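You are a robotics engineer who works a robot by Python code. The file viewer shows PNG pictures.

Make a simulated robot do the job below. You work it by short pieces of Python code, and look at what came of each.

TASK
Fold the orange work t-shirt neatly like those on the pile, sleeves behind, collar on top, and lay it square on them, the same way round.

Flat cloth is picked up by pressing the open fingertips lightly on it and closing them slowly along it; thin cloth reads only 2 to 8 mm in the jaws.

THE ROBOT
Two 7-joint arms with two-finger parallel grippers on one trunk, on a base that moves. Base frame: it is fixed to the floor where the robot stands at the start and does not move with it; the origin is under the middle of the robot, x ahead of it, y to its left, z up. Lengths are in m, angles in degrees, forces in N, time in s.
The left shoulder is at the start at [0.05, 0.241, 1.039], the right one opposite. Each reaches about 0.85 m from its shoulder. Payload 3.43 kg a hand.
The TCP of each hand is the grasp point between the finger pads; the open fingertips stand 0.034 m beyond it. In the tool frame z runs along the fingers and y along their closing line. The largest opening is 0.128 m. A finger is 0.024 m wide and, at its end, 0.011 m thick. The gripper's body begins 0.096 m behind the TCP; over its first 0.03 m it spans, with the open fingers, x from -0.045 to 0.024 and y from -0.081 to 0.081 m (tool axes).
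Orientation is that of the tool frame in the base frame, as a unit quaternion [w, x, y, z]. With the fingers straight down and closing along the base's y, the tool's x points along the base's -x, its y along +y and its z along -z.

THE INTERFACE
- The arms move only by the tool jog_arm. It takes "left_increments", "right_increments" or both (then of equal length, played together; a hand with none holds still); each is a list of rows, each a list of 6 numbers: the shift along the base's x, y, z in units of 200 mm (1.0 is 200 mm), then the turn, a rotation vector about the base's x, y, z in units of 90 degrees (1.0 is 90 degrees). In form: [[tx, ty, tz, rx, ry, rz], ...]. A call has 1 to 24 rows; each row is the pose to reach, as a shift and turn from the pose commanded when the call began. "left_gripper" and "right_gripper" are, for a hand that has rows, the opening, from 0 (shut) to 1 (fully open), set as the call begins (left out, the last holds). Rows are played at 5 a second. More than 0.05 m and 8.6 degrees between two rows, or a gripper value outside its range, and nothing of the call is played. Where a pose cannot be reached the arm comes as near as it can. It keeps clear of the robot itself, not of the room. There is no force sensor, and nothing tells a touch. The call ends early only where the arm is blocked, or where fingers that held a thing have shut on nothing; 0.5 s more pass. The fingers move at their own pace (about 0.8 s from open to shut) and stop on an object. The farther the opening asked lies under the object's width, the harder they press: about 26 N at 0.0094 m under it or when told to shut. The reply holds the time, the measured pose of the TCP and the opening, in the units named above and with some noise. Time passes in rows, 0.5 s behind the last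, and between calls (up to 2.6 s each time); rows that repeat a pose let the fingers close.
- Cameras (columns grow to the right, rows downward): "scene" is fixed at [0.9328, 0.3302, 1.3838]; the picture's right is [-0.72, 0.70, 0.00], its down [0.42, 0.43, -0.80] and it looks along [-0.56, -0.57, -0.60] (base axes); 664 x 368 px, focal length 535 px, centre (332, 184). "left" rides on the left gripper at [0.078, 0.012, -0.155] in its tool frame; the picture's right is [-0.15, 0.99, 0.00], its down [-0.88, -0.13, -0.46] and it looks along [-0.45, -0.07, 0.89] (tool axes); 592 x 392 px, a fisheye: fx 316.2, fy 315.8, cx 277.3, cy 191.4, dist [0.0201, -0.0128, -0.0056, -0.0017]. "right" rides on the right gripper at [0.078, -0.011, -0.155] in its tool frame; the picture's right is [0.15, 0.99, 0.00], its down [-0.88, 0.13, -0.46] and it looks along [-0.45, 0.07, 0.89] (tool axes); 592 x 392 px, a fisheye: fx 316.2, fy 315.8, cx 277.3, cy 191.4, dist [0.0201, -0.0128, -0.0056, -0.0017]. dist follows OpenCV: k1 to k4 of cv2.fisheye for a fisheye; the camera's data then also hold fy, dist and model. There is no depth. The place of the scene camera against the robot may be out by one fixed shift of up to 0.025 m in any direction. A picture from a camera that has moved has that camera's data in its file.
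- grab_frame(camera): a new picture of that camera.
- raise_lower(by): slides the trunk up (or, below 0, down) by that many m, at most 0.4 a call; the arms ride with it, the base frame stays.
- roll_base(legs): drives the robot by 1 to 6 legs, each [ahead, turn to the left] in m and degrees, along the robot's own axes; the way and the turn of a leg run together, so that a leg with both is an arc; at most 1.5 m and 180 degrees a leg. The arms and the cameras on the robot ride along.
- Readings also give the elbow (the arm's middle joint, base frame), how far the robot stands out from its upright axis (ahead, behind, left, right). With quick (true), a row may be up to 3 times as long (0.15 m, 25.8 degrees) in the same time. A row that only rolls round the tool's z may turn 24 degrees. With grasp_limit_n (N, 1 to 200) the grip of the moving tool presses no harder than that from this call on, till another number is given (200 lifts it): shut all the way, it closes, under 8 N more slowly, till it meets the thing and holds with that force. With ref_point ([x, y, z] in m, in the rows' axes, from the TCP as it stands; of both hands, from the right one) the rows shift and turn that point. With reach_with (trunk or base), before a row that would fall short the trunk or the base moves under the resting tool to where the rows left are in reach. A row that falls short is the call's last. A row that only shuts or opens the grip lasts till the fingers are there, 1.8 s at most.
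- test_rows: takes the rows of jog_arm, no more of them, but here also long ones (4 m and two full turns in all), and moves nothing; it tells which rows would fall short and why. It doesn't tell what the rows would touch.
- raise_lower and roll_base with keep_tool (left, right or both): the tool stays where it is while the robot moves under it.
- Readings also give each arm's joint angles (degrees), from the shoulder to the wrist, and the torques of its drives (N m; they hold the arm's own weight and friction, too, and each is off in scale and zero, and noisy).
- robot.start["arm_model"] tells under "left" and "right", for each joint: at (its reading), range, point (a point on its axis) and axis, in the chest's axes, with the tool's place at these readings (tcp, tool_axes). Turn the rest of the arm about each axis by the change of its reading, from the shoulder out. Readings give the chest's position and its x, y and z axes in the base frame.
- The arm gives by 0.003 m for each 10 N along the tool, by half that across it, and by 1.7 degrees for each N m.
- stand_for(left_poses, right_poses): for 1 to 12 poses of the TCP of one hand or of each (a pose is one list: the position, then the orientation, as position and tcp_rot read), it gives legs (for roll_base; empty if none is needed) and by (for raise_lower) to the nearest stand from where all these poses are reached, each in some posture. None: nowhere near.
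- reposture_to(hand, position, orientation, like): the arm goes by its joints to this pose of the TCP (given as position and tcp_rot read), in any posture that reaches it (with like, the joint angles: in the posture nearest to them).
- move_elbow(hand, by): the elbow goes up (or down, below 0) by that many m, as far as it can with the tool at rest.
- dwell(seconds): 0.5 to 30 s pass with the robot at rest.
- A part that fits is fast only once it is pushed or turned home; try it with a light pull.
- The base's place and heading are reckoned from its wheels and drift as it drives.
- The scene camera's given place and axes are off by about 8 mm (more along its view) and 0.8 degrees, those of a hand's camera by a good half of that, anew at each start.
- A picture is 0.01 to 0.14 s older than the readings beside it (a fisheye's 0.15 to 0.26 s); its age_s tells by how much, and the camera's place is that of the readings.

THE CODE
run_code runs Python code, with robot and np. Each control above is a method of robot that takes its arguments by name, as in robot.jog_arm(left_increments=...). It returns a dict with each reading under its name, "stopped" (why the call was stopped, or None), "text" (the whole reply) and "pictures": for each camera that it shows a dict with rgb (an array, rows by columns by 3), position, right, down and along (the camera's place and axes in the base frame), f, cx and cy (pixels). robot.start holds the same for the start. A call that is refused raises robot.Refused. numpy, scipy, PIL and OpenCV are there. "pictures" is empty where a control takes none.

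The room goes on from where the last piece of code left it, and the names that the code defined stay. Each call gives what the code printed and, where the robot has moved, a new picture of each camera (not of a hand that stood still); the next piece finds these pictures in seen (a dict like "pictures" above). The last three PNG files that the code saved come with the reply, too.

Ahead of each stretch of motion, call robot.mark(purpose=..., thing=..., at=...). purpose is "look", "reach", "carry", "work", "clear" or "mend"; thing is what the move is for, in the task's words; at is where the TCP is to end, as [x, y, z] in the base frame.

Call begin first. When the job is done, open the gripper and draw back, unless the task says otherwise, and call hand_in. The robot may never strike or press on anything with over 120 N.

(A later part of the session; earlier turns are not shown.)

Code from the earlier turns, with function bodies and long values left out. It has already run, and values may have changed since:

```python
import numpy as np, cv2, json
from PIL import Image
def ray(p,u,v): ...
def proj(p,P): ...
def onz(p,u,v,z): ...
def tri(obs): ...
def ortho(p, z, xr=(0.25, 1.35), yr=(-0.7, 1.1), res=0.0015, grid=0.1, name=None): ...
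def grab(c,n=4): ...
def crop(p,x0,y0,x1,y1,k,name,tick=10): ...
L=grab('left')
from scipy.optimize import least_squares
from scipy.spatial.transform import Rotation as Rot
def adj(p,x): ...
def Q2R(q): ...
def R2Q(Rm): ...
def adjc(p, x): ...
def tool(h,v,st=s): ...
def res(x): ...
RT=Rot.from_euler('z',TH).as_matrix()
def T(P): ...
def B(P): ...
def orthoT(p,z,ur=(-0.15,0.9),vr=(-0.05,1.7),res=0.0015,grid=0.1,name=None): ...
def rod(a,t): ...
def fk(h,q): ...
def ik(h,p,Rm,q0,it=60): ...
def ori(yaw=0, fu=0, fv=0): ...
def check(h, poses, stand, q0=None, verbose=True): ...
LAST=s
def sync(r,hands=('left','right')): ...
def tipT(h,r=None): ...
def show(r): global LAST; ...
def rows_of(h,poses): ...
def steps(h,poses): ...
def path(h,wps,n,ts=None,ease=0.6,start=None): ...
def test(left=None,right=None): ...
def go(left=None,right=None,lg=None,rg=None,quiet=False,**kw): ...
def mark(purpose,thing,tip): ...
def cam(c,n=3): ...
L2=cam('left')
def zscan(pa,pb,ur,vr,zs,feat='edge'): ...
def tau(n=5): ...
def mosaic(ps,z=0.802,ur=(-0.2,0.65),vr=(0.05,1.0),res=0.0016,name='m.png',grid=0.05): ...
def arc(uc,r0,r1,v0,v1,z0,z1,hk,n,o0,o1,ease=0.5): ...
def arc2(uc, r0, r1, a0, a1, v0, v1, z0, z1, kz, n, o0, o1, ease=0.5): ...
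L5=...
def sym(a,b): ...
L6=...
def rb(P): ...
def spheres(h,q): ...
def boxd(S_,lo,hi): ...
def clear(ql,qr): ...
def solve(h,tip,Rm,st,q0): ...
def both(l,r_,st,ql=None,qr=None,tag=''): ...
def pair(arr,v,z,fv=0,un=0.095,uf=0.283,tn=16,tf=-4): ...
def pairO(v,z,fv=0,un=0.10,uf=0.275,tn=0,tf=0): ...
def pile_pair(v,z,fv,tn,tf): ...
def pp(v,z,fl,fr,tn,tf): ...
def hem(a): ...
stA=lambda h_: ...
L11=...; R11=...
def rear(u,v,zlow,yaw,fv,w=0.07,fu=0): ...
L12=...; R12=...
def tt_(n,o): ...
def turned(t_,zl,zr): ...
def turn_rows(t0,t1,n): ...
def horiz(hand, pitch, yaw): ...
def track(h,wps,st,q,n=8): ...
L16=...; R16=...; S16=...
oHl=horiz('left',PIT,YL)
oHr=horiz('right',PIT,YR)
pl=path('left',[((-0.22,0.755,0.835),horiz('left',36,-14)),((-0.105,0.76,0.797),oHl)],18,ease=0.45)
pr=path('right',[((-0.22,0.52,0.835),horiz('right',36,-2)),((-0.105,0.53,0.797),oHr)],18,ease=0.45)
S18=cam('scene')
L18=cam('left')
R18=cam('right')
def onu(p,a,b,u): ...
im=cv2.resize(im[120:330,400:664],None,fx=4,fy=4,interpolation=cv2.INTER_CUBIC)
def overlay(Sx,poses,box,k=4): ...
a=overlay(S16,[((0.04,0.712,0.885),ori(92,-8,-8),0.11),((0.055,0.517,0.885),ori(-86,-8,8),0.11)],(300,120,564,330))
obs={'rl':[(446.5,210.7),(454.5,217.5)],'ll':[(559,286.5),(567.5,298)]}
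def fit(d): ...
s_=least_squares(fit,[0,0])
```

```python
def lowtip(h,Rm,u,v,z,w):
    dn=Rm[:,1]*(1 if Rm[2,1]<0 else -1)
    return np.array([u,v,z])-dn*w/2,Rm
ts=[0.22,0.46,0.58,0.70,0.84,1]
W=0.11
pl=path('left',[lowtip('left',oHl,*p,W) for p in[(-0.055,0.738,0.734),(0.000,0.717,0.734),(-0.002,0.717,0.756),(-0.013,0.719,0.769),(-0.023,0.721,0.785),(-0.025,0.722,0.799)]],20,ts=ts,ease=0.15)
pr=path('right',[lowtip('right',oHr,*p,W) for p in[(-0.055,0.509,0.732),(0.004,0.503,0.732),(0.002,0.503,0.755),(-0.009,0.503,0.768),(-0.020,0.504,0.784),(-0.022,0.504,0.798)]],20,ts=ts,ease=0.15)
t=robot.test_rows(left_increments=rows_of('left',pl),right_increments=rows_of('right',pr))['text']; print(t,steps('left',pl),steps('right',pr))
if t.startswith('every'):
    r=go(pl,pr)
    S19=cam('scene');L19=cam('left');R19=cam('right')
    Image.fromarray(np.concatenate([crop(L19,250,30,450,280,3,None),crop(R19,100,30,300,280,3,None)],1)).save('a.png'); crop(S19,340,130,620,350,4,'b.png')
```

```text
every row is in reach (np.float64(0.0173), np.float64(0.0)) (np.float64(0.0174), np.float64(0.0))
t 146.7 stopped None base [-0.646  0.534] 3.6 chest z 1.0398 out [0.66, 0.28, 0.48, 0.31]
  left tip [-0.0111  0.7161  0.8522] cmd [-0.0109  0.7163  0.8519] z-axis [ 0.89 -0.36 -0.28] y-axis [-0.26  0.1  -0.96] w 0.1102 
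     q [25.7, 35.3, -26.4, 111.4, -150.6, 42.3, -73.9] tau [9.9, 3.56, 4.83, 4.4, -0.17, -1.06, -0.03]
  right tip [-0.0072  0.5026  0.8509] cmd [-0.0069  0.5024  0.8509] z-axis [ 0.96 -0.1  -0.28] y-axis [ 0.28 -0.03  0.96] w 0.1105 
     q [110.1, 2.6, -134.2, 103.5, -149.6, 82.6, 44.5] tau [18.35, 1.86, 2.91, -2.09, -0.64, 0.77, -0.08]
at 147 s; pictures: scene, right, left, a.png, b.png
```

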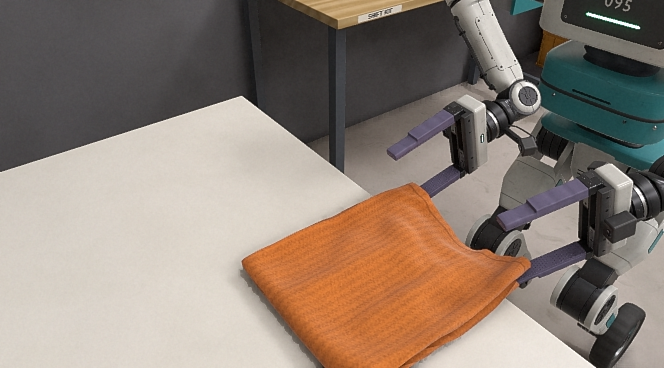

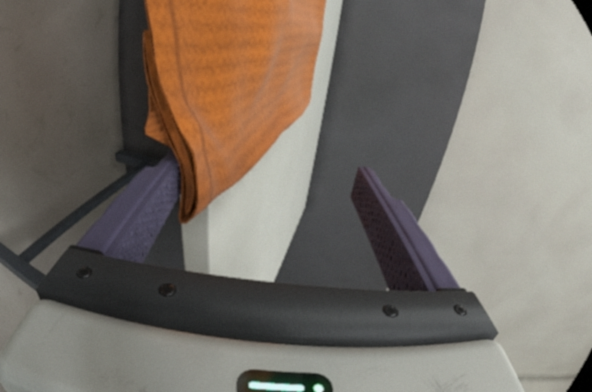

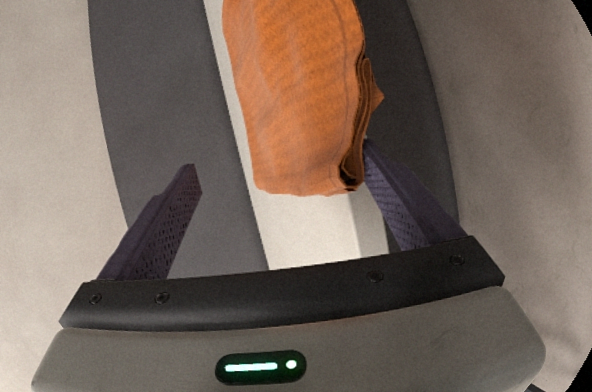

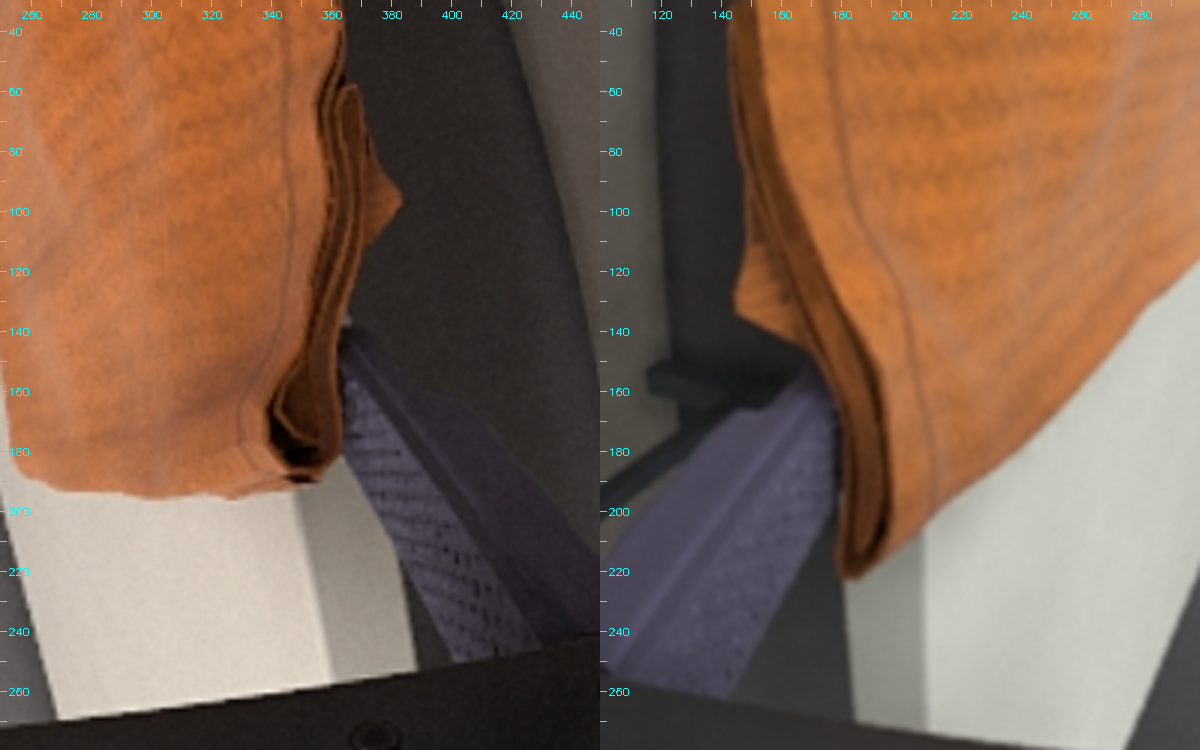

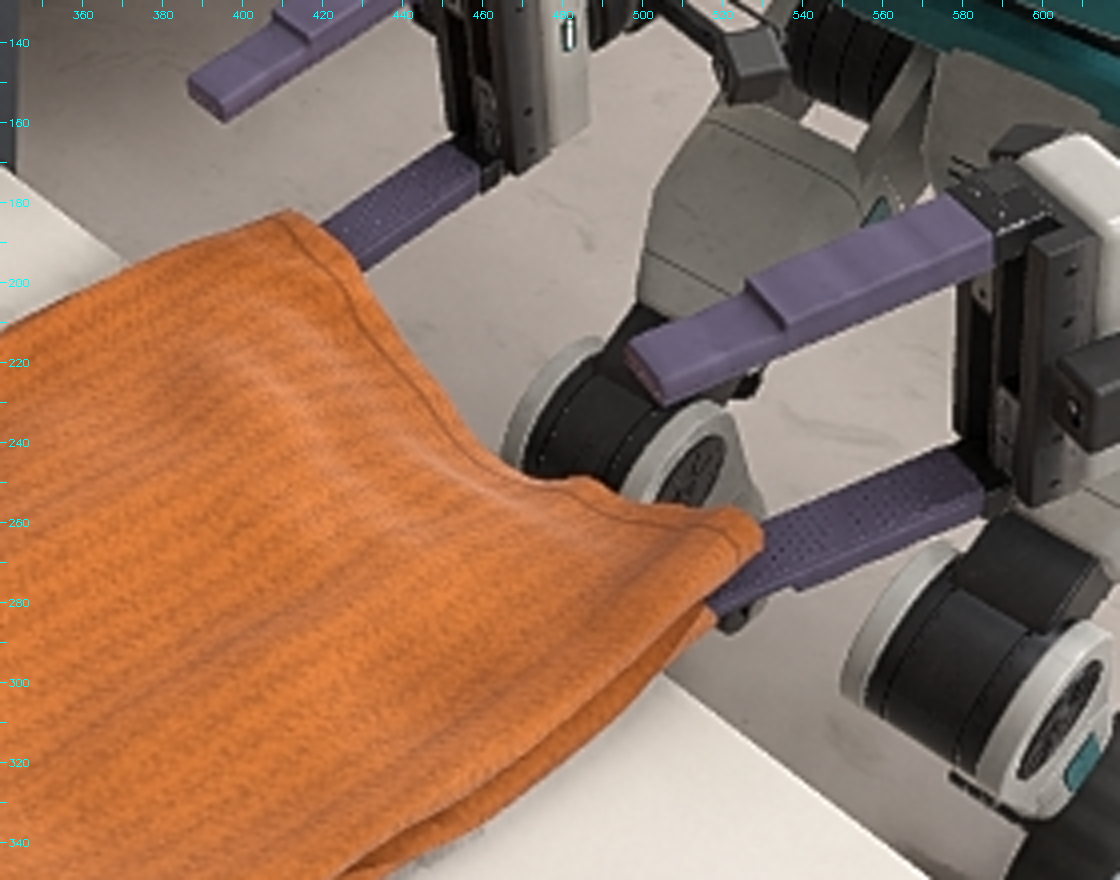

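```python
crop(L19,310,40,420,210,7,'a.png'); crop(S19,470,235,560,315,11,'b.png')
d=RT@np.array([-0.005,0.008,0]); Sx=dict(S19); Sx['position']=S19['position']-d
for nm,o in dict(hemcorner=[(L19,347,187),(Sx,529,262)],chestcorner=[(L19,350,190),(Sx,518,285)],rhem=[(R19,184,221),(Sx,411,183)]).items(): tt_(nm,o)
tt_('neckL',[(L19,383,97),(L18,286,88)])
```

```text
hemcorner [-0.054  0.735  0.823] [0.0017, 0.0017]
chestcorner [-0.021  0.744  0.807] [0.0002, 0.0002]
rhem [-0.06   0.483  0.813] [0.0011, 0.0011]
neckL [0.019 0.68  0.738] [0.0005, 0.0005]
at 147 s; pictures: a.png, b.png
```

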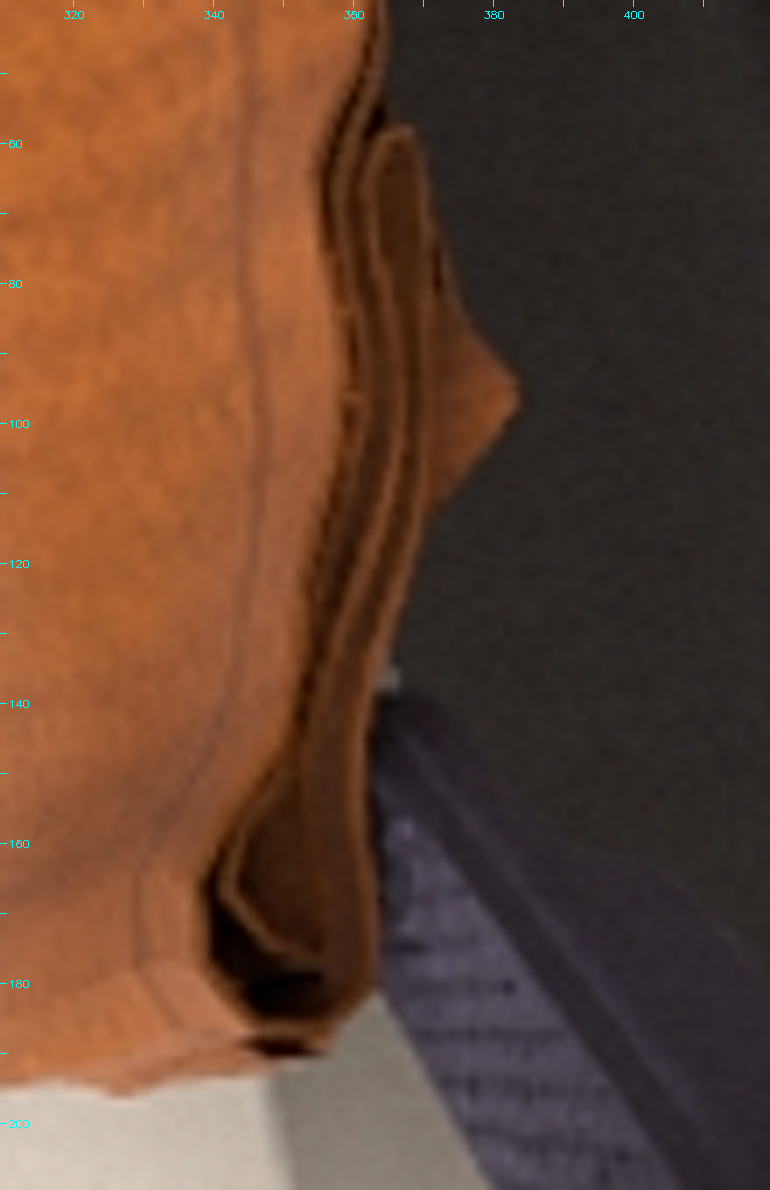

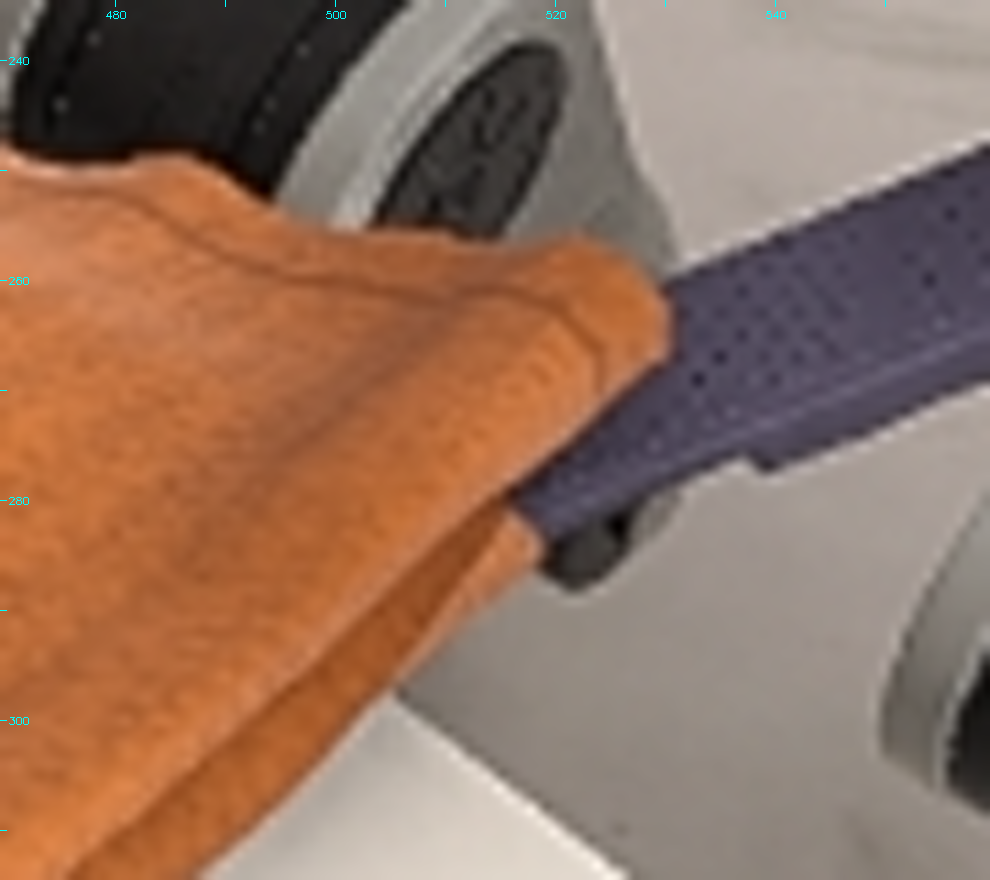

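```python
ts=[0.18,0.38,0.52,0.66,0.82,1]
pl=path('left',[lowtip('left',oHl,*p,W) for p in[(-0.016,0.720,0.762),(0.001,0.705,0.739),(0.000,0.703,0.754),(-0.011,0.704,0.768),(-0.016,0.705,0.785),(-0.009,0.704,0.802)]],16,ts=ts,ease=0.15)
pr=path('right',[lowtip('right',oHr,*p,W) for p in[(-0.015,0.504,0.793),(-0.007,0.503,0.795),(-0.006,0.503,0.801)]],16,ts=[0.3,0.7,1],ease=0.15)
t=robot.test_rows(left_increments=rows_of('left',pl),right_increments=rows_of('right',pr))['text']; print(t,steps('left',pl),steps('right',pr))
if t.startswith('every'):
    r=go(pl,pr)
    S19=cam('scene');L19=cam('left');R19=cam('right')
    Image.fromarray(np.concatenate([crop(L19,280,30,430,250,4,None),crop(R19,110,30,260,250,4,None)],1)).save('a.png'); crop(S19,380,160,570,320,6,'b.png')
```

```text
every row is in reach (np.float64(0.0133), np.float64(0.0)) (np.float64(0.0019), np.float64(0.0))
t 150.3 stopped None base [-0.646  0.534] 3.6 chest z 1.0398 out [0.68, 0.28, 0.46, 0.31]
  left tip [0.0043 0.6983 0.8548] cmd [0.0051 0.6983 0.8549] z-axis [ 0.89 -0.36 -0.28] y-axis [-0.26  0.1  -0.96] w 0.1102 
     q [28.8, 31.2, -28.0, 108.4, -152.6, 43.7, -74.2] tau [10.98, 1.51, 4.45, 4.59, -0.38, -1.1, -0.03]
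  right tip [0.0083 0.5013 0.8539] cmd [0.0091 0.5014 0.8539] z-axis [ 0.96 -0.1  -0.28] y-axis [ 0.28 -0.03  0.96] w 0.1105 
     q [110.0, 3.1, -134.2, 100.8, -149.8, 80.0, 43.0] tau [18.5, 1.35, 2.69, -2.83, -0.7, 0.8, -0.04]
at 151 s; pictures: scene, right, left, a.png, b.png
```

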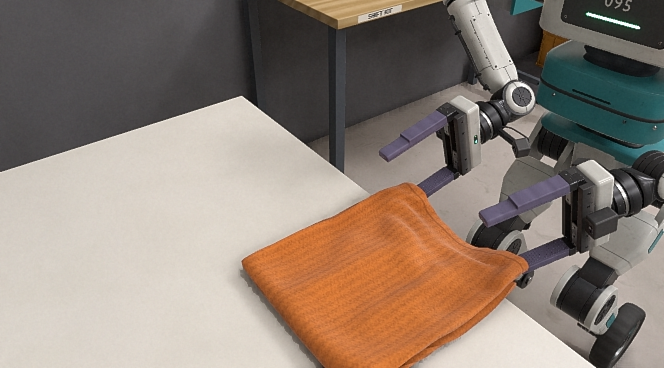

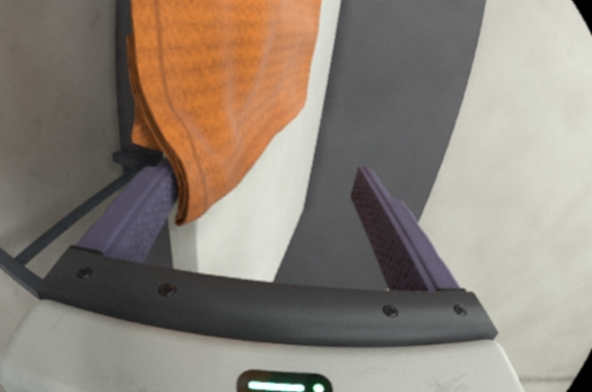

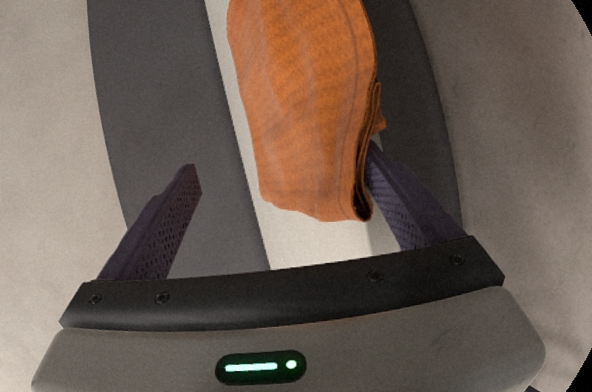

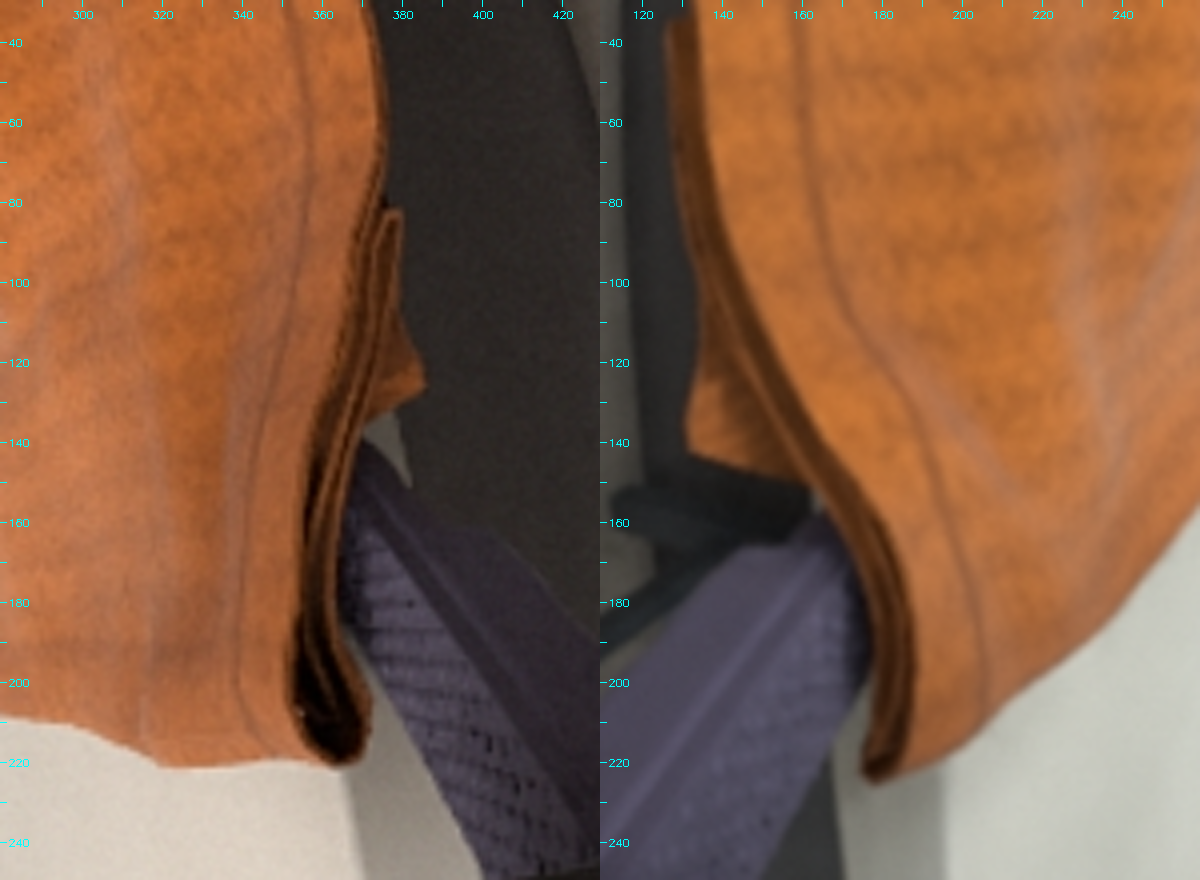

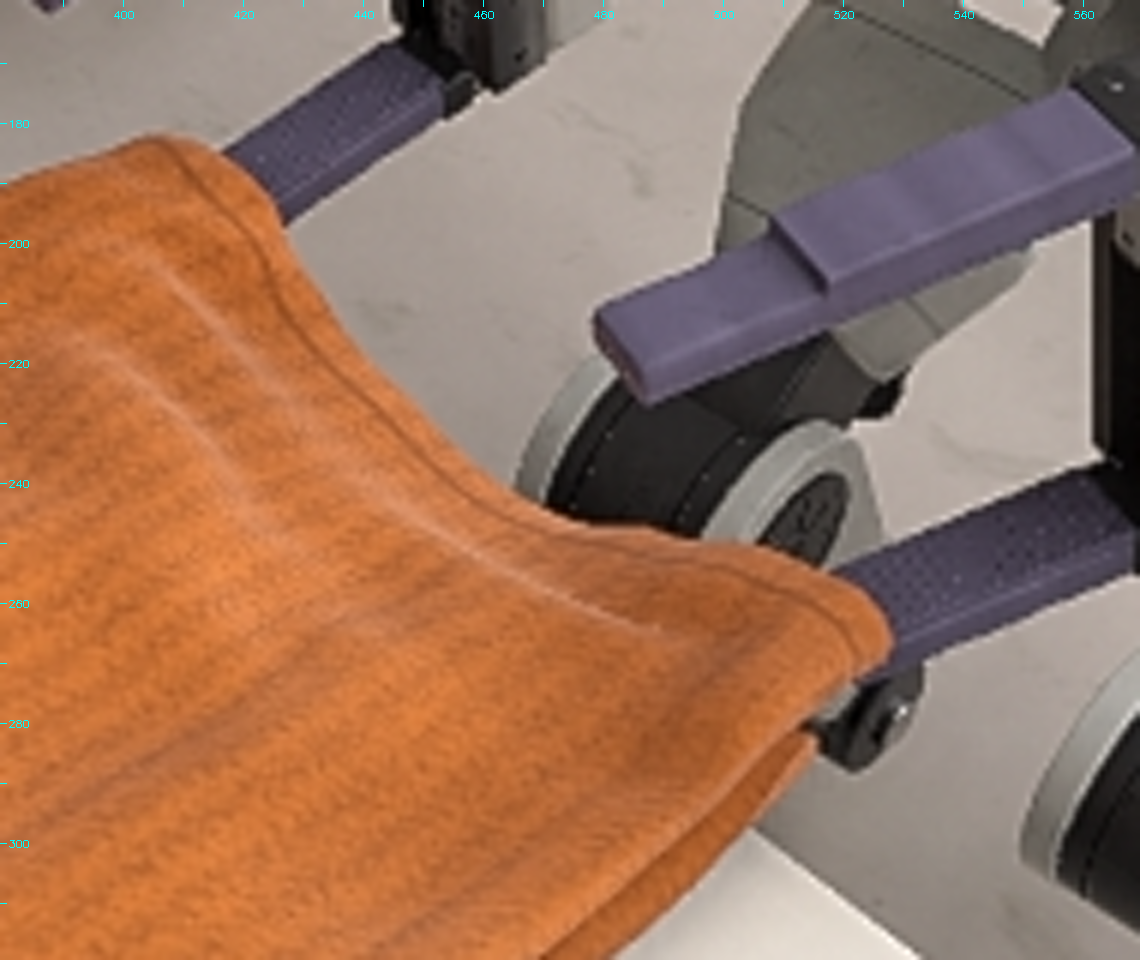

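```python
def clampl(w): return lowtip('left',oHl,-0.009,0.704,0.802,w)
def clampr(w): return lowtip('right',oHr,-0.006,0.503,0.801,w)
r=go([clampl(w) for w in(0.098,0.078,0.06,0.056)],[clampr(w) for w in(0.098,0.078,0.06,0.056)],0.056,0.056,quiet=True,grasp_limit_n=20)
ws=(0.046,0.03,0.016,0.008,0.008,0.008)
r=go([clampl(w) for w in ws],[clampr(w) for w in ws],0,0)
S19=cam('scene');L19=cam('left');R19=cam('right')
Image.fromarray(np.concatenate([crop(L19,200,30,350,250,4,None),crop(R19,190,30,340,250,4,None)],1)).save('a.png'); crop(S19,380,160,570,320,6,'b.png')
```

```text
t 153.9 stopped None base [-0.646  0.534] 3.6 chest z 1.0398 out [0.66, 0.28, 0.47, 0.3]
  left tip [-0.0082  0.7036  0.8064] cmd [-0.008   0.7036  0.8058] z-axis [ 0.89 -0.36 -0.27] y-axis [-0.26  0.1  -0.96] w 0.0075 
     q [21.8, 32.0, -28.0, 107.0, -155.2, 35.9, -74.9] tau [9.1, 2.43, 4.34, 4.99, -0.24, -0.77, 0.01]
  right tip [-0.0053  0.503   0.805 ] cmd [-0.0049  0.5029  0.8048] z-axis [ 0.96 -0.1  -0.27] y-axis [ 0.27 -0.03  0.96] w 0.0092 
     q [103.2, 0.6, -136.6, 98.9, -153.8, 83.6, 47.3] tau [17.67, 0.88, 2.44, -1.72, -0.51, 0.75, -0.03]
at 155 s; pictures: scene, right, left, a.png, b.png
```

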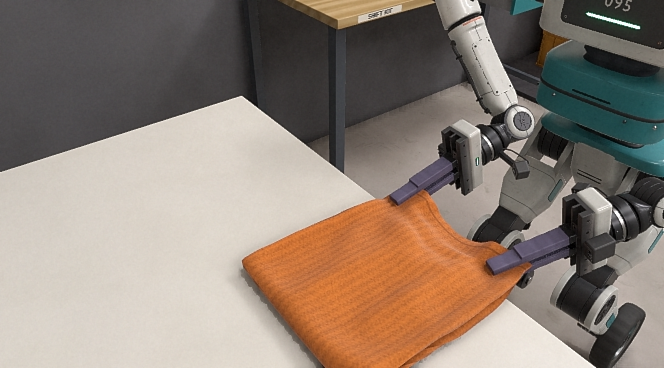

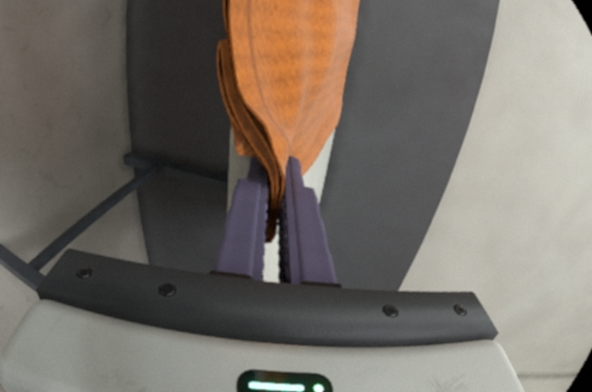

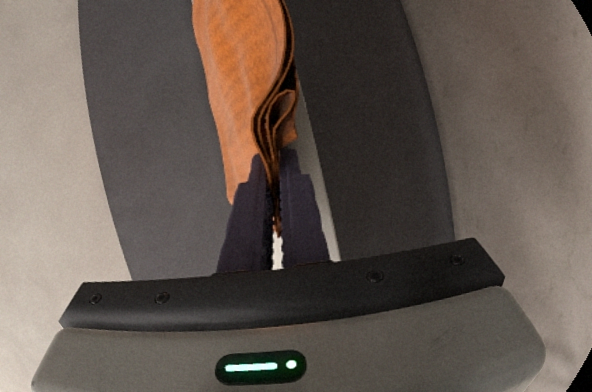

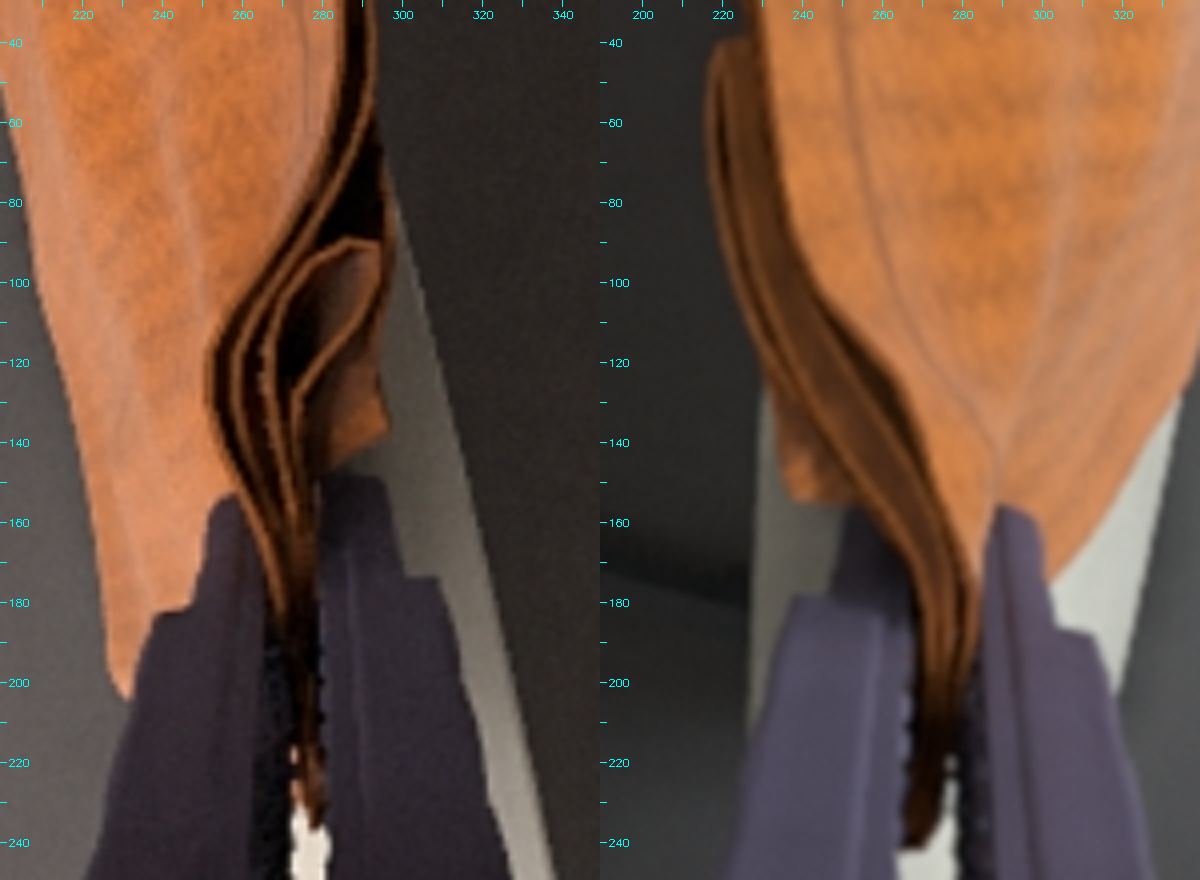

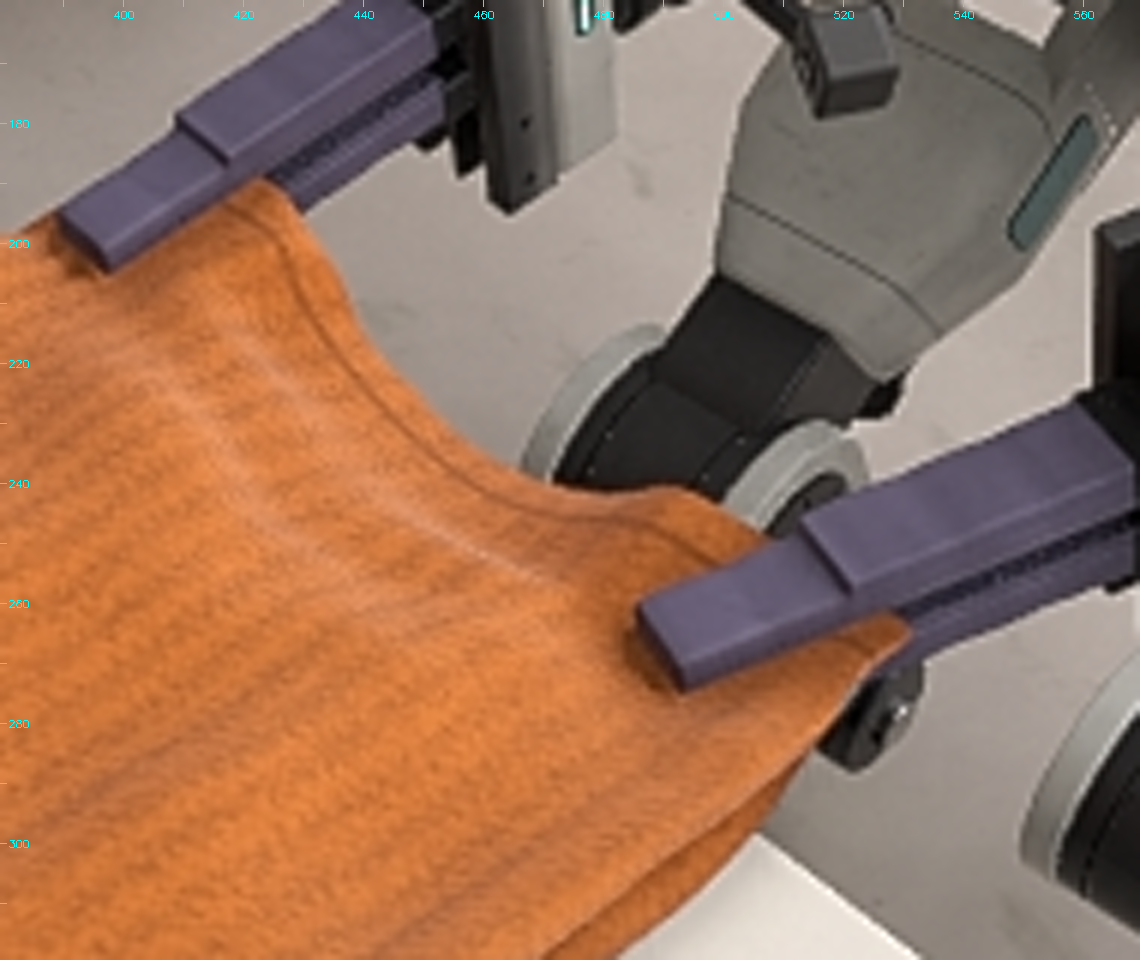

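```python
OFF={'left':0.089,'right':-0.112}; DEL={'left':-22,'right':-6}
def hold(h,u,v,z,psi,th,dd=0):
    Rz=Rot.from_euler('z',psi,degrees=True).as_matrix()
    Rm=Rz@Rot.from_euler('y',-th,degrees=True).as_matrix()@ori(90 if h=='left' else -90,0,DEL[h]+dd)
    return np.array([u,v,z])+Rz@np.array([0,OFF[h],0]),Rm
def uc(v): return 0.409+(v-1.285)*0.061
qa=np.radians([105,15,-92,90,-75,55,55]); qb=np.radians([110,15,-108,50,-78,95,-135])
for st in[(-0.125,1.30,20,1.20),(-0.125,1.36,12,1.20),(-0.125,1.36,20,1.20),(-0.125,1.41,12,1.20)]:
    print(st)
    for v,z,tl,tr,dd in[(1.125,1.17,-45,-5,-4),(1.125,1.17,-60,-20,-4),(1.395,0.872,-35,-12,-6),(1.395,0.872,-45,-28,-8)]:
        both(hold('left',uc(v),v,z,86.5,tl),hold('right',uc(v),v,z,86.5,tr,dd),st,qa,qb,tag=f'{v} {tl} {tr}')
```

```text
(-0.125, 1.3, 20, 1.2)
1.125 -45 -5 h  20 err 0.000 0.000 arms 0.094 chest 0.036 L [113  -5 -85  87 -78  45  84] R [ 130   45 -113   71  -77  102 -136]
1.125 -60 -20 h  20 err 0.000 0.000 arms 0.094 chest 0.058 L [105   2 -88  96 -85  29  90] R [ 131   35 -120   68  -80  106 -136]
1.395 -35 -12 h  20 err 0.000 0.000 arms 0.061 chest 0.057 L [ 79  31 -99 102 -97  38  53] R [  87    0 -104   35  -97   84 -121]
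1.395 -45 -28 h  20 err 0.000 0.024 arms 0.049 chest 0.021 L [ 72  35 -94  99 -83  33  37] R [  84  -16 -115   15  -96   91 -128]
(-0.125, 1.36, 12, 1.2)
1.125 -45 -5 h  12 err 0.000 0.000 arms 0.082 chest 0.029 L [115  -7 -87  85 -83  45  94] R [ 126   38 -111   61  -77  101 -146]
1.125 -60 -20 h  12 err 0.000 0.000 arms 0.081 chest 0.052 L [109   0 -91  95 -98  29 108] R [ 127   30 -117   60  -82  104 -146]
1.395 -35 -12 h  12 err 0.000 0.000 arms 0.061 chest 0.050 L [  79   33 -101  109 -113   38   75] R [  87   -3 -104   35  -98   83 -126]
1.395 -45 -28 h  12 err 0.000 0.022 arms 0.053 chest 0.018 L [  74   38  -99  107 -103   27   63] R [  84  -17 -114   16 -100   89 -132]
(-0.125, 1.36, 20, 1.2)
1.125 -45 -5 h  20 err 0.000 0.000 arms 0.091 chest 0.007 L [116 -16 -86  77 -77  44  85] R [ 132   52 -113   72  -80  104 -142]
1.125 -60 -20 h  20 err 0.000 0.000 arms 0.092 chest 0.031 L [108  -9 -89  88 -88  28  95] R [ 133   43 -120   72  -84  107 -141]
1.395 -35 -12 h  20 err 0.000 0.000 arms 0.061 chest 0.091 L [  80   22 -101  101 -105   37   66] R [  90   14 -106   55  -97   83 -115]
1.395 -45 -28 h  20 err 0.000 0.000 arms 0.046 chest 0.049 L [ 74  27 -98  99 -94  30  52] R [  85   -4 -109   31 -103   93 -124]
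(-0.125, 1.41, 12, 1.2)
1.125 -45 -5 h  12 err 0.000 0.000 arms 0.065 chest 0.005 L [116 -17 -88  75 -82  45  93] R [ 127   43 -111   61  -79  101 -152]
1.125 -60 -20 h  12 err 0.000 0.000 arms 0.069 chest 0.029 L [110  -9 -91  86 -98  29 109] R [ 128   36 -117   62  -85  104 -150]
1.395 -35 -12 h  12 err 0.000 0.000 arms 0.061 chest 0.078 L [  80   24 -102  107 -119   39   85] R [  89    8 -105   50  -97   81 -122]
1.395 -45 -28 h  12 err 0.000 0.000 arms 0.046 chest 0.035 L [  74   30  -99  106 -114   29   77] R [  84   -9 -107   26 -106   90 -130]
at 155 s; pictures: none, as the robot has not moved
```

```python
print(LAST['text'])
ps=cam('scene'); pl=cam('left'); pr=cam('right')
from PIL import Image
Image.fromarray(ps['rgb'].astype(np.uint8)).save('s.png');Image.fromarray(pl['rgb'].astype(np.uint8)).save('l.png');Image.fromarray(pr['rgb'].astype(np.uint8)).save('r.png')
```

```text
t: 153.9
left_position: [0.3719, 0.1188, 0.8157]
left_tcp_rot: [0.304, -0.404, 0.689, -0.52]
left_gripper_width: 0.0075
left_joint angles: [21.8, 32.0, -28.0, 107.0, -155.2, 35.9, -74.9]
left_joint torques: [9.1, 2.43, 4.34, 4.99, -0.24, -0.77, 0.01]
left_elbow: [-0.06, 0.4, 0.798]
right_position: [0.3455, -0.089, 0.8143]
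right_tcp_rot: [0.473, 0.626, 0.495, 0.373]
right_gripper_width: 0.0092
right_joint angles: [103.2, 0.6, -136.6, 98.9, -153.8, 83.6, 47.3]
right_joint torques: [17.67, 0.88, 2.44, -1.72, -0.51, 0.75, -0.03]
right_elbow: [0.085, -0.24, 1.096]
left joints allow a turn about the tool's z of: [120.0, -100.0]
right joints allow a turn about the tool's z of: [130.0, -230.0]
trunk travel left (down, up): [-0.21, 0.191]
robot x, y, heading: [-0.2537, 0.0173, -3.8]
stands out: [0.66, 0.28, 0.47, 0.3]
chest position: [-0.2535, 0.015, 1.0398]
chest axes: [[0.9975, -0.07, 0.0001], [0.07, 0.9975, 0.0], [-0.0001, 0.0, 1.0]]
at 155 s; pictures: s.png, l.png, r.png
```

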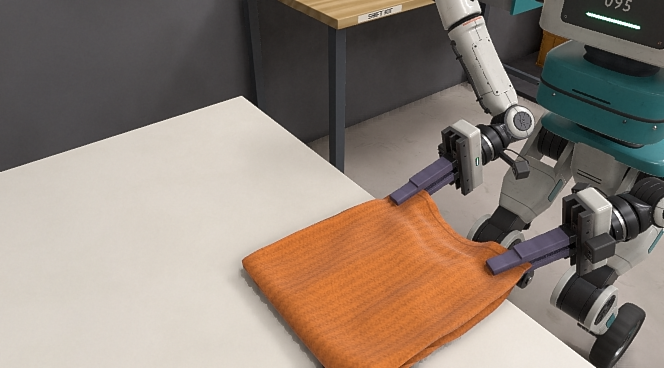

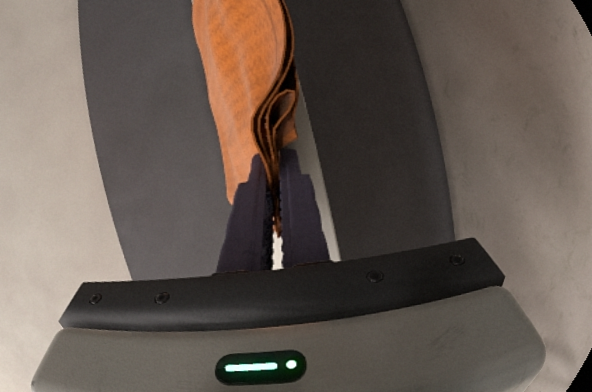

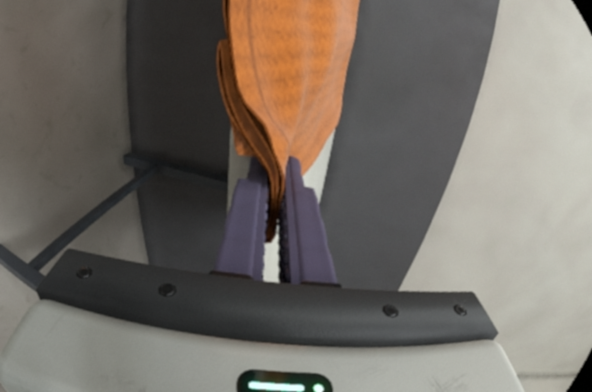

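```python
print(DEL,OFF)
for k,v in list(globals().items()):
    if isinstance(v,dict) and 'rgb' in v:
        print(k,v['rgb'].shape,T(v['position']).round(2),(np.asarray(v['along'])@RT).round(2))
    elif isinstance(v,(list,tuple)) and len(v) and isinstance(v[0],dict) and 'rgb' in v[0]:
        print(k,'list',len(v),[T(x['position']).round(2) for x in v])
import os; print(os.getcwd(),os.listdir('.'))
```

```text
{'left': -22, 'right': -6} {'left': 0.089, 'right': -0.112}
p (392, 592, 3) [-0.06  0.71  1.24] [ 0.46 -0.01 -0.89]
S (368, 664, 3) [0.49 1.   1.38] [-0.48 -0.64 -0.6 ]
L (392, 592, 3) [-0.06  0.71  1.24] [ 0.46 -0.01 -0.89]
R_ (392, 592, 3) [-0.13  0.36  1.23] [ 0.44  0.12 -0.89]
Sc (368, 664, 3) [0.49 1.01 1.38] [-0.47 -0.64 -0.6 ]
Lc (392, 592, 3) [-0.06  0.71  1.24] [ 0.45 -0.01 -0.89]
Rc (392, 592, 3) [-0.14  0.36  1.23] [ 0.43  0.13 -0.89]
L1 (392, 592, 3) [-0.02  0.67  1.24] [ 0.45 -0.07 -0.89]
R1 (392, 592, 3) [-0.14  0.33  1.23] [ 0.45  0.07 -0.89]
pl (392, 592, 3) [-0.22  0.7   0.85] [ 0.98  0.09 -0.18]
pr (392, 592, 3) [-0.18  0.6   0.85] [ 0.82 -0.54 -0.18]
L2 (392, 592, 3) [0.05 0.61 1.16] [-0.01  0.46 -0.89]
R2 (392, 592, 3) [0.1  0.31 1.16] [ 0.13 -0.44 -0.89]
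L3 (392, 592, 3) [0.07 0.63 1.01] [-0.17  0.42 -0.89]
R3 (392, 592, 3) [0.13 0.29 1.  ] [ 0.06 -0.45 -0.89]
S3 (368, 664, 3) [0.49 1.01 1.38] [-0.47 -0.64 -0.6 ]
S4 (368, 664, 3) [0.49 1.01 1.38] [-0.47 -0.64 -0.6 ]
R4 (392, 592, 3) [-0.03  0.29  1.01] [ 0.07 -0.45 -0.89]
L4 (392, 592, 3) [-0.05  0.64  0.99] [-0.4   0.44 -0.8 ]
S5 (368, 664, 3) [0.49 1.01 1.38] [-0.47 -0.64 -0.6 ]
L5 (392, 592, 3) [0.19 0.6  1.05] [ 0.45  0.34 -0.83]
R5 (392, 592, 3) [0.15 0.29 1.06] [ 0.14 -0.45 -0.88]
S6 (368, 664, 3) [0.49 1.01 1.38] [-0.47 -0.64 -0.6 ]
L6 (392, 592, 3) [0.42 0.61 0.98] [ 0.4   0.5  -0.77]
R6 (392, 592, 3) [0.36 0.28 0.99] [ 0.07 -0.45 -0.89]
S7 (368, 664, 3) [0.49 1.01 1.38] [-0.47 -0.64 -0.6 ]
L7 (392, 592, 3) [0.45 0.54 1.08] [-0.37 -0.08 -0.93]
R7 (392, 592, 3) [0.14 0.32 1.07] [ 0.22 -0.37 -0.9 ]
S8 (368, 664, 3) [0.49 1.01 1.38] [-0.47 -0.64 -0.6 ]
L8 (392, 592, 3) [0.35 0.2  1.02] [-0.44  0.07 -0.89]
R8 (392, 592, 3) [0.02 0.21 1.01] [ 0.45  0.07 -0.89]
S9 (368, 664, 3) [0.49 1.01 1.38] [-0.47 -0.64 -0.6 ]
L9 (392, 592, 3) [0.35 0.2  1.  ] [-0.45  0.07 -0.89]
R9 (392, 592, 3) [0.02 0.21 0.99] [ 0.45  0.07 -0.89]
S10 (368, 664, 3) [0.49 1.01 1.38] [-0.47 -0.64 -0.6 ]
L10 (392, 592, 3) [0.35 0.5  1.23] [-0.45 -0.16 -0.88]
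R10 (392, 592, 3) [0.02 0.4  1.22] [ 0.45  0.33 -0.83]
L11 (392, 592, 3) [0.36 0.69 1.05] [-0.45  0.27 -0.85]
S11 (368, 664, 3) [0.49 1.01 1.38] [-0.47 -0.64 -0.6 ]
R11 (392, 592, 3) [0.02 0.69 1.05] [ 0.45  0.3  -0.84]
S12 (368, 664, 3) [0.49 1.01 1.38] [-0.47 -0.64 -0.6 ]
L12 (392, 592, 3) [0.36 0.8  1.07] [-0.45  0.34 -0.83]
R12 (392, 592, 3) [0.02 0.76 1.05] [ 0.45  0.52 -0.73]
S13 (368, 664, 3) [0.49 1.01 1.38] [-0.47 -0.64 -0.6 ]
L13 (392, 592, 3) [0.26 0.71 1.  ] [-0.45  0.06 -0.89]
R13 (392, 592, 3) [0.25 0.53 1.  ] [ 0.45  0.08 -0.89]
S14 (368, 664, 3) [0.49 1.01 1.38] [-0.47 -0.64 -0.6 ]
L14 (392, 592, 3) [0.11 0.68 1.01] [ 0.06  0.32 -0.95]
R14 (392, 592, 3) [0.11 0.59 1.01] [ 0.05 -0.32 -0.94]
S15 (368, 664, 3) [0.49 1.01 1.38] [-0.47 -0.64 -0.6 ]
L15 (392, 592, 3) [0.07 0.66 1.03] [-0.22  0.29 -0.93]
R15 (392, 592, 3) [0.08 0.57 1.02] [-0.14 -0.34 -0.93]
S16 (368, 664, 3) [0.49 1.01 1.38] [-0.47 -0.64 -0.6 ]
L16 (392, 592, 3) [0.06 0.66 1.09] [-0.08  0.32 -0.95]
R16 (392, 592, 3) [0.06 0.57 1.09] [-0.03 -0.31 -0.95]
S17 (368, 664, 3) [0.49 1.01 1.38] [-0.47 -0.64 -0.6 ]
S18 (368, 664, 3) [0.49 1.01 1.38] [-0.47 -0.64 -0.6 ]
L18 (392, 592, 3) [-0.31  0.76  0.84] [ 0.98  0.09 -0.18]
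R18 (392, 592, 3) [-0.28  0.63  0.84] [ 0.83 -0.54 -0.18]
S19 (368, 664, 3) [0.49 1.01 1.38] [-0.47 -0.64 -0.6 ]
L19 (392, 592, 3) [-0.22  0.7   0.85] [ 0.98  0.09 -0.18]
R19 (392, 592, 3) [-0.18  0.6   0.85] [ 0.82 -0.54 -0.18]
Sx (368, 664, 3) [0.49 1.   1.38] [-0.47 -0.64 -0.6 ]
ps (368, 664, 3) [0.49 1.01 1.38] [-0.47 -0.64 -0.6 ]
/workdir/runs/start0 ['now.json', '.link', 'left0.png', 'r.png', '.new', 'a.png', '.mark', 'c.png', 's.png', '.shown', 'right0.png', 'l.png', 'scene0.png', 'oL.png', 'printed.txt', 'oS.png', 'pics', 'oR.png', 'm.png', 'b.png']
at 155 s; pictures: none, as the robot has not moved
```

```python
Image.fromarray(np.concatenate([np.concatenate([L['rgb'],L2['rgb']],1),np.concatenate([L5['rgb'],L6['rgb']],1)],0)).save('a.png')
Image.fromarray(np.concatenate([np.concatenate([L11['rgb'],L12['rgb']],1),np.concatenate([R11['rgb'],R12['rgb']],1)],0)).save('b.png')
```

```text
at 155 s; pictures: a.png, b.png
```

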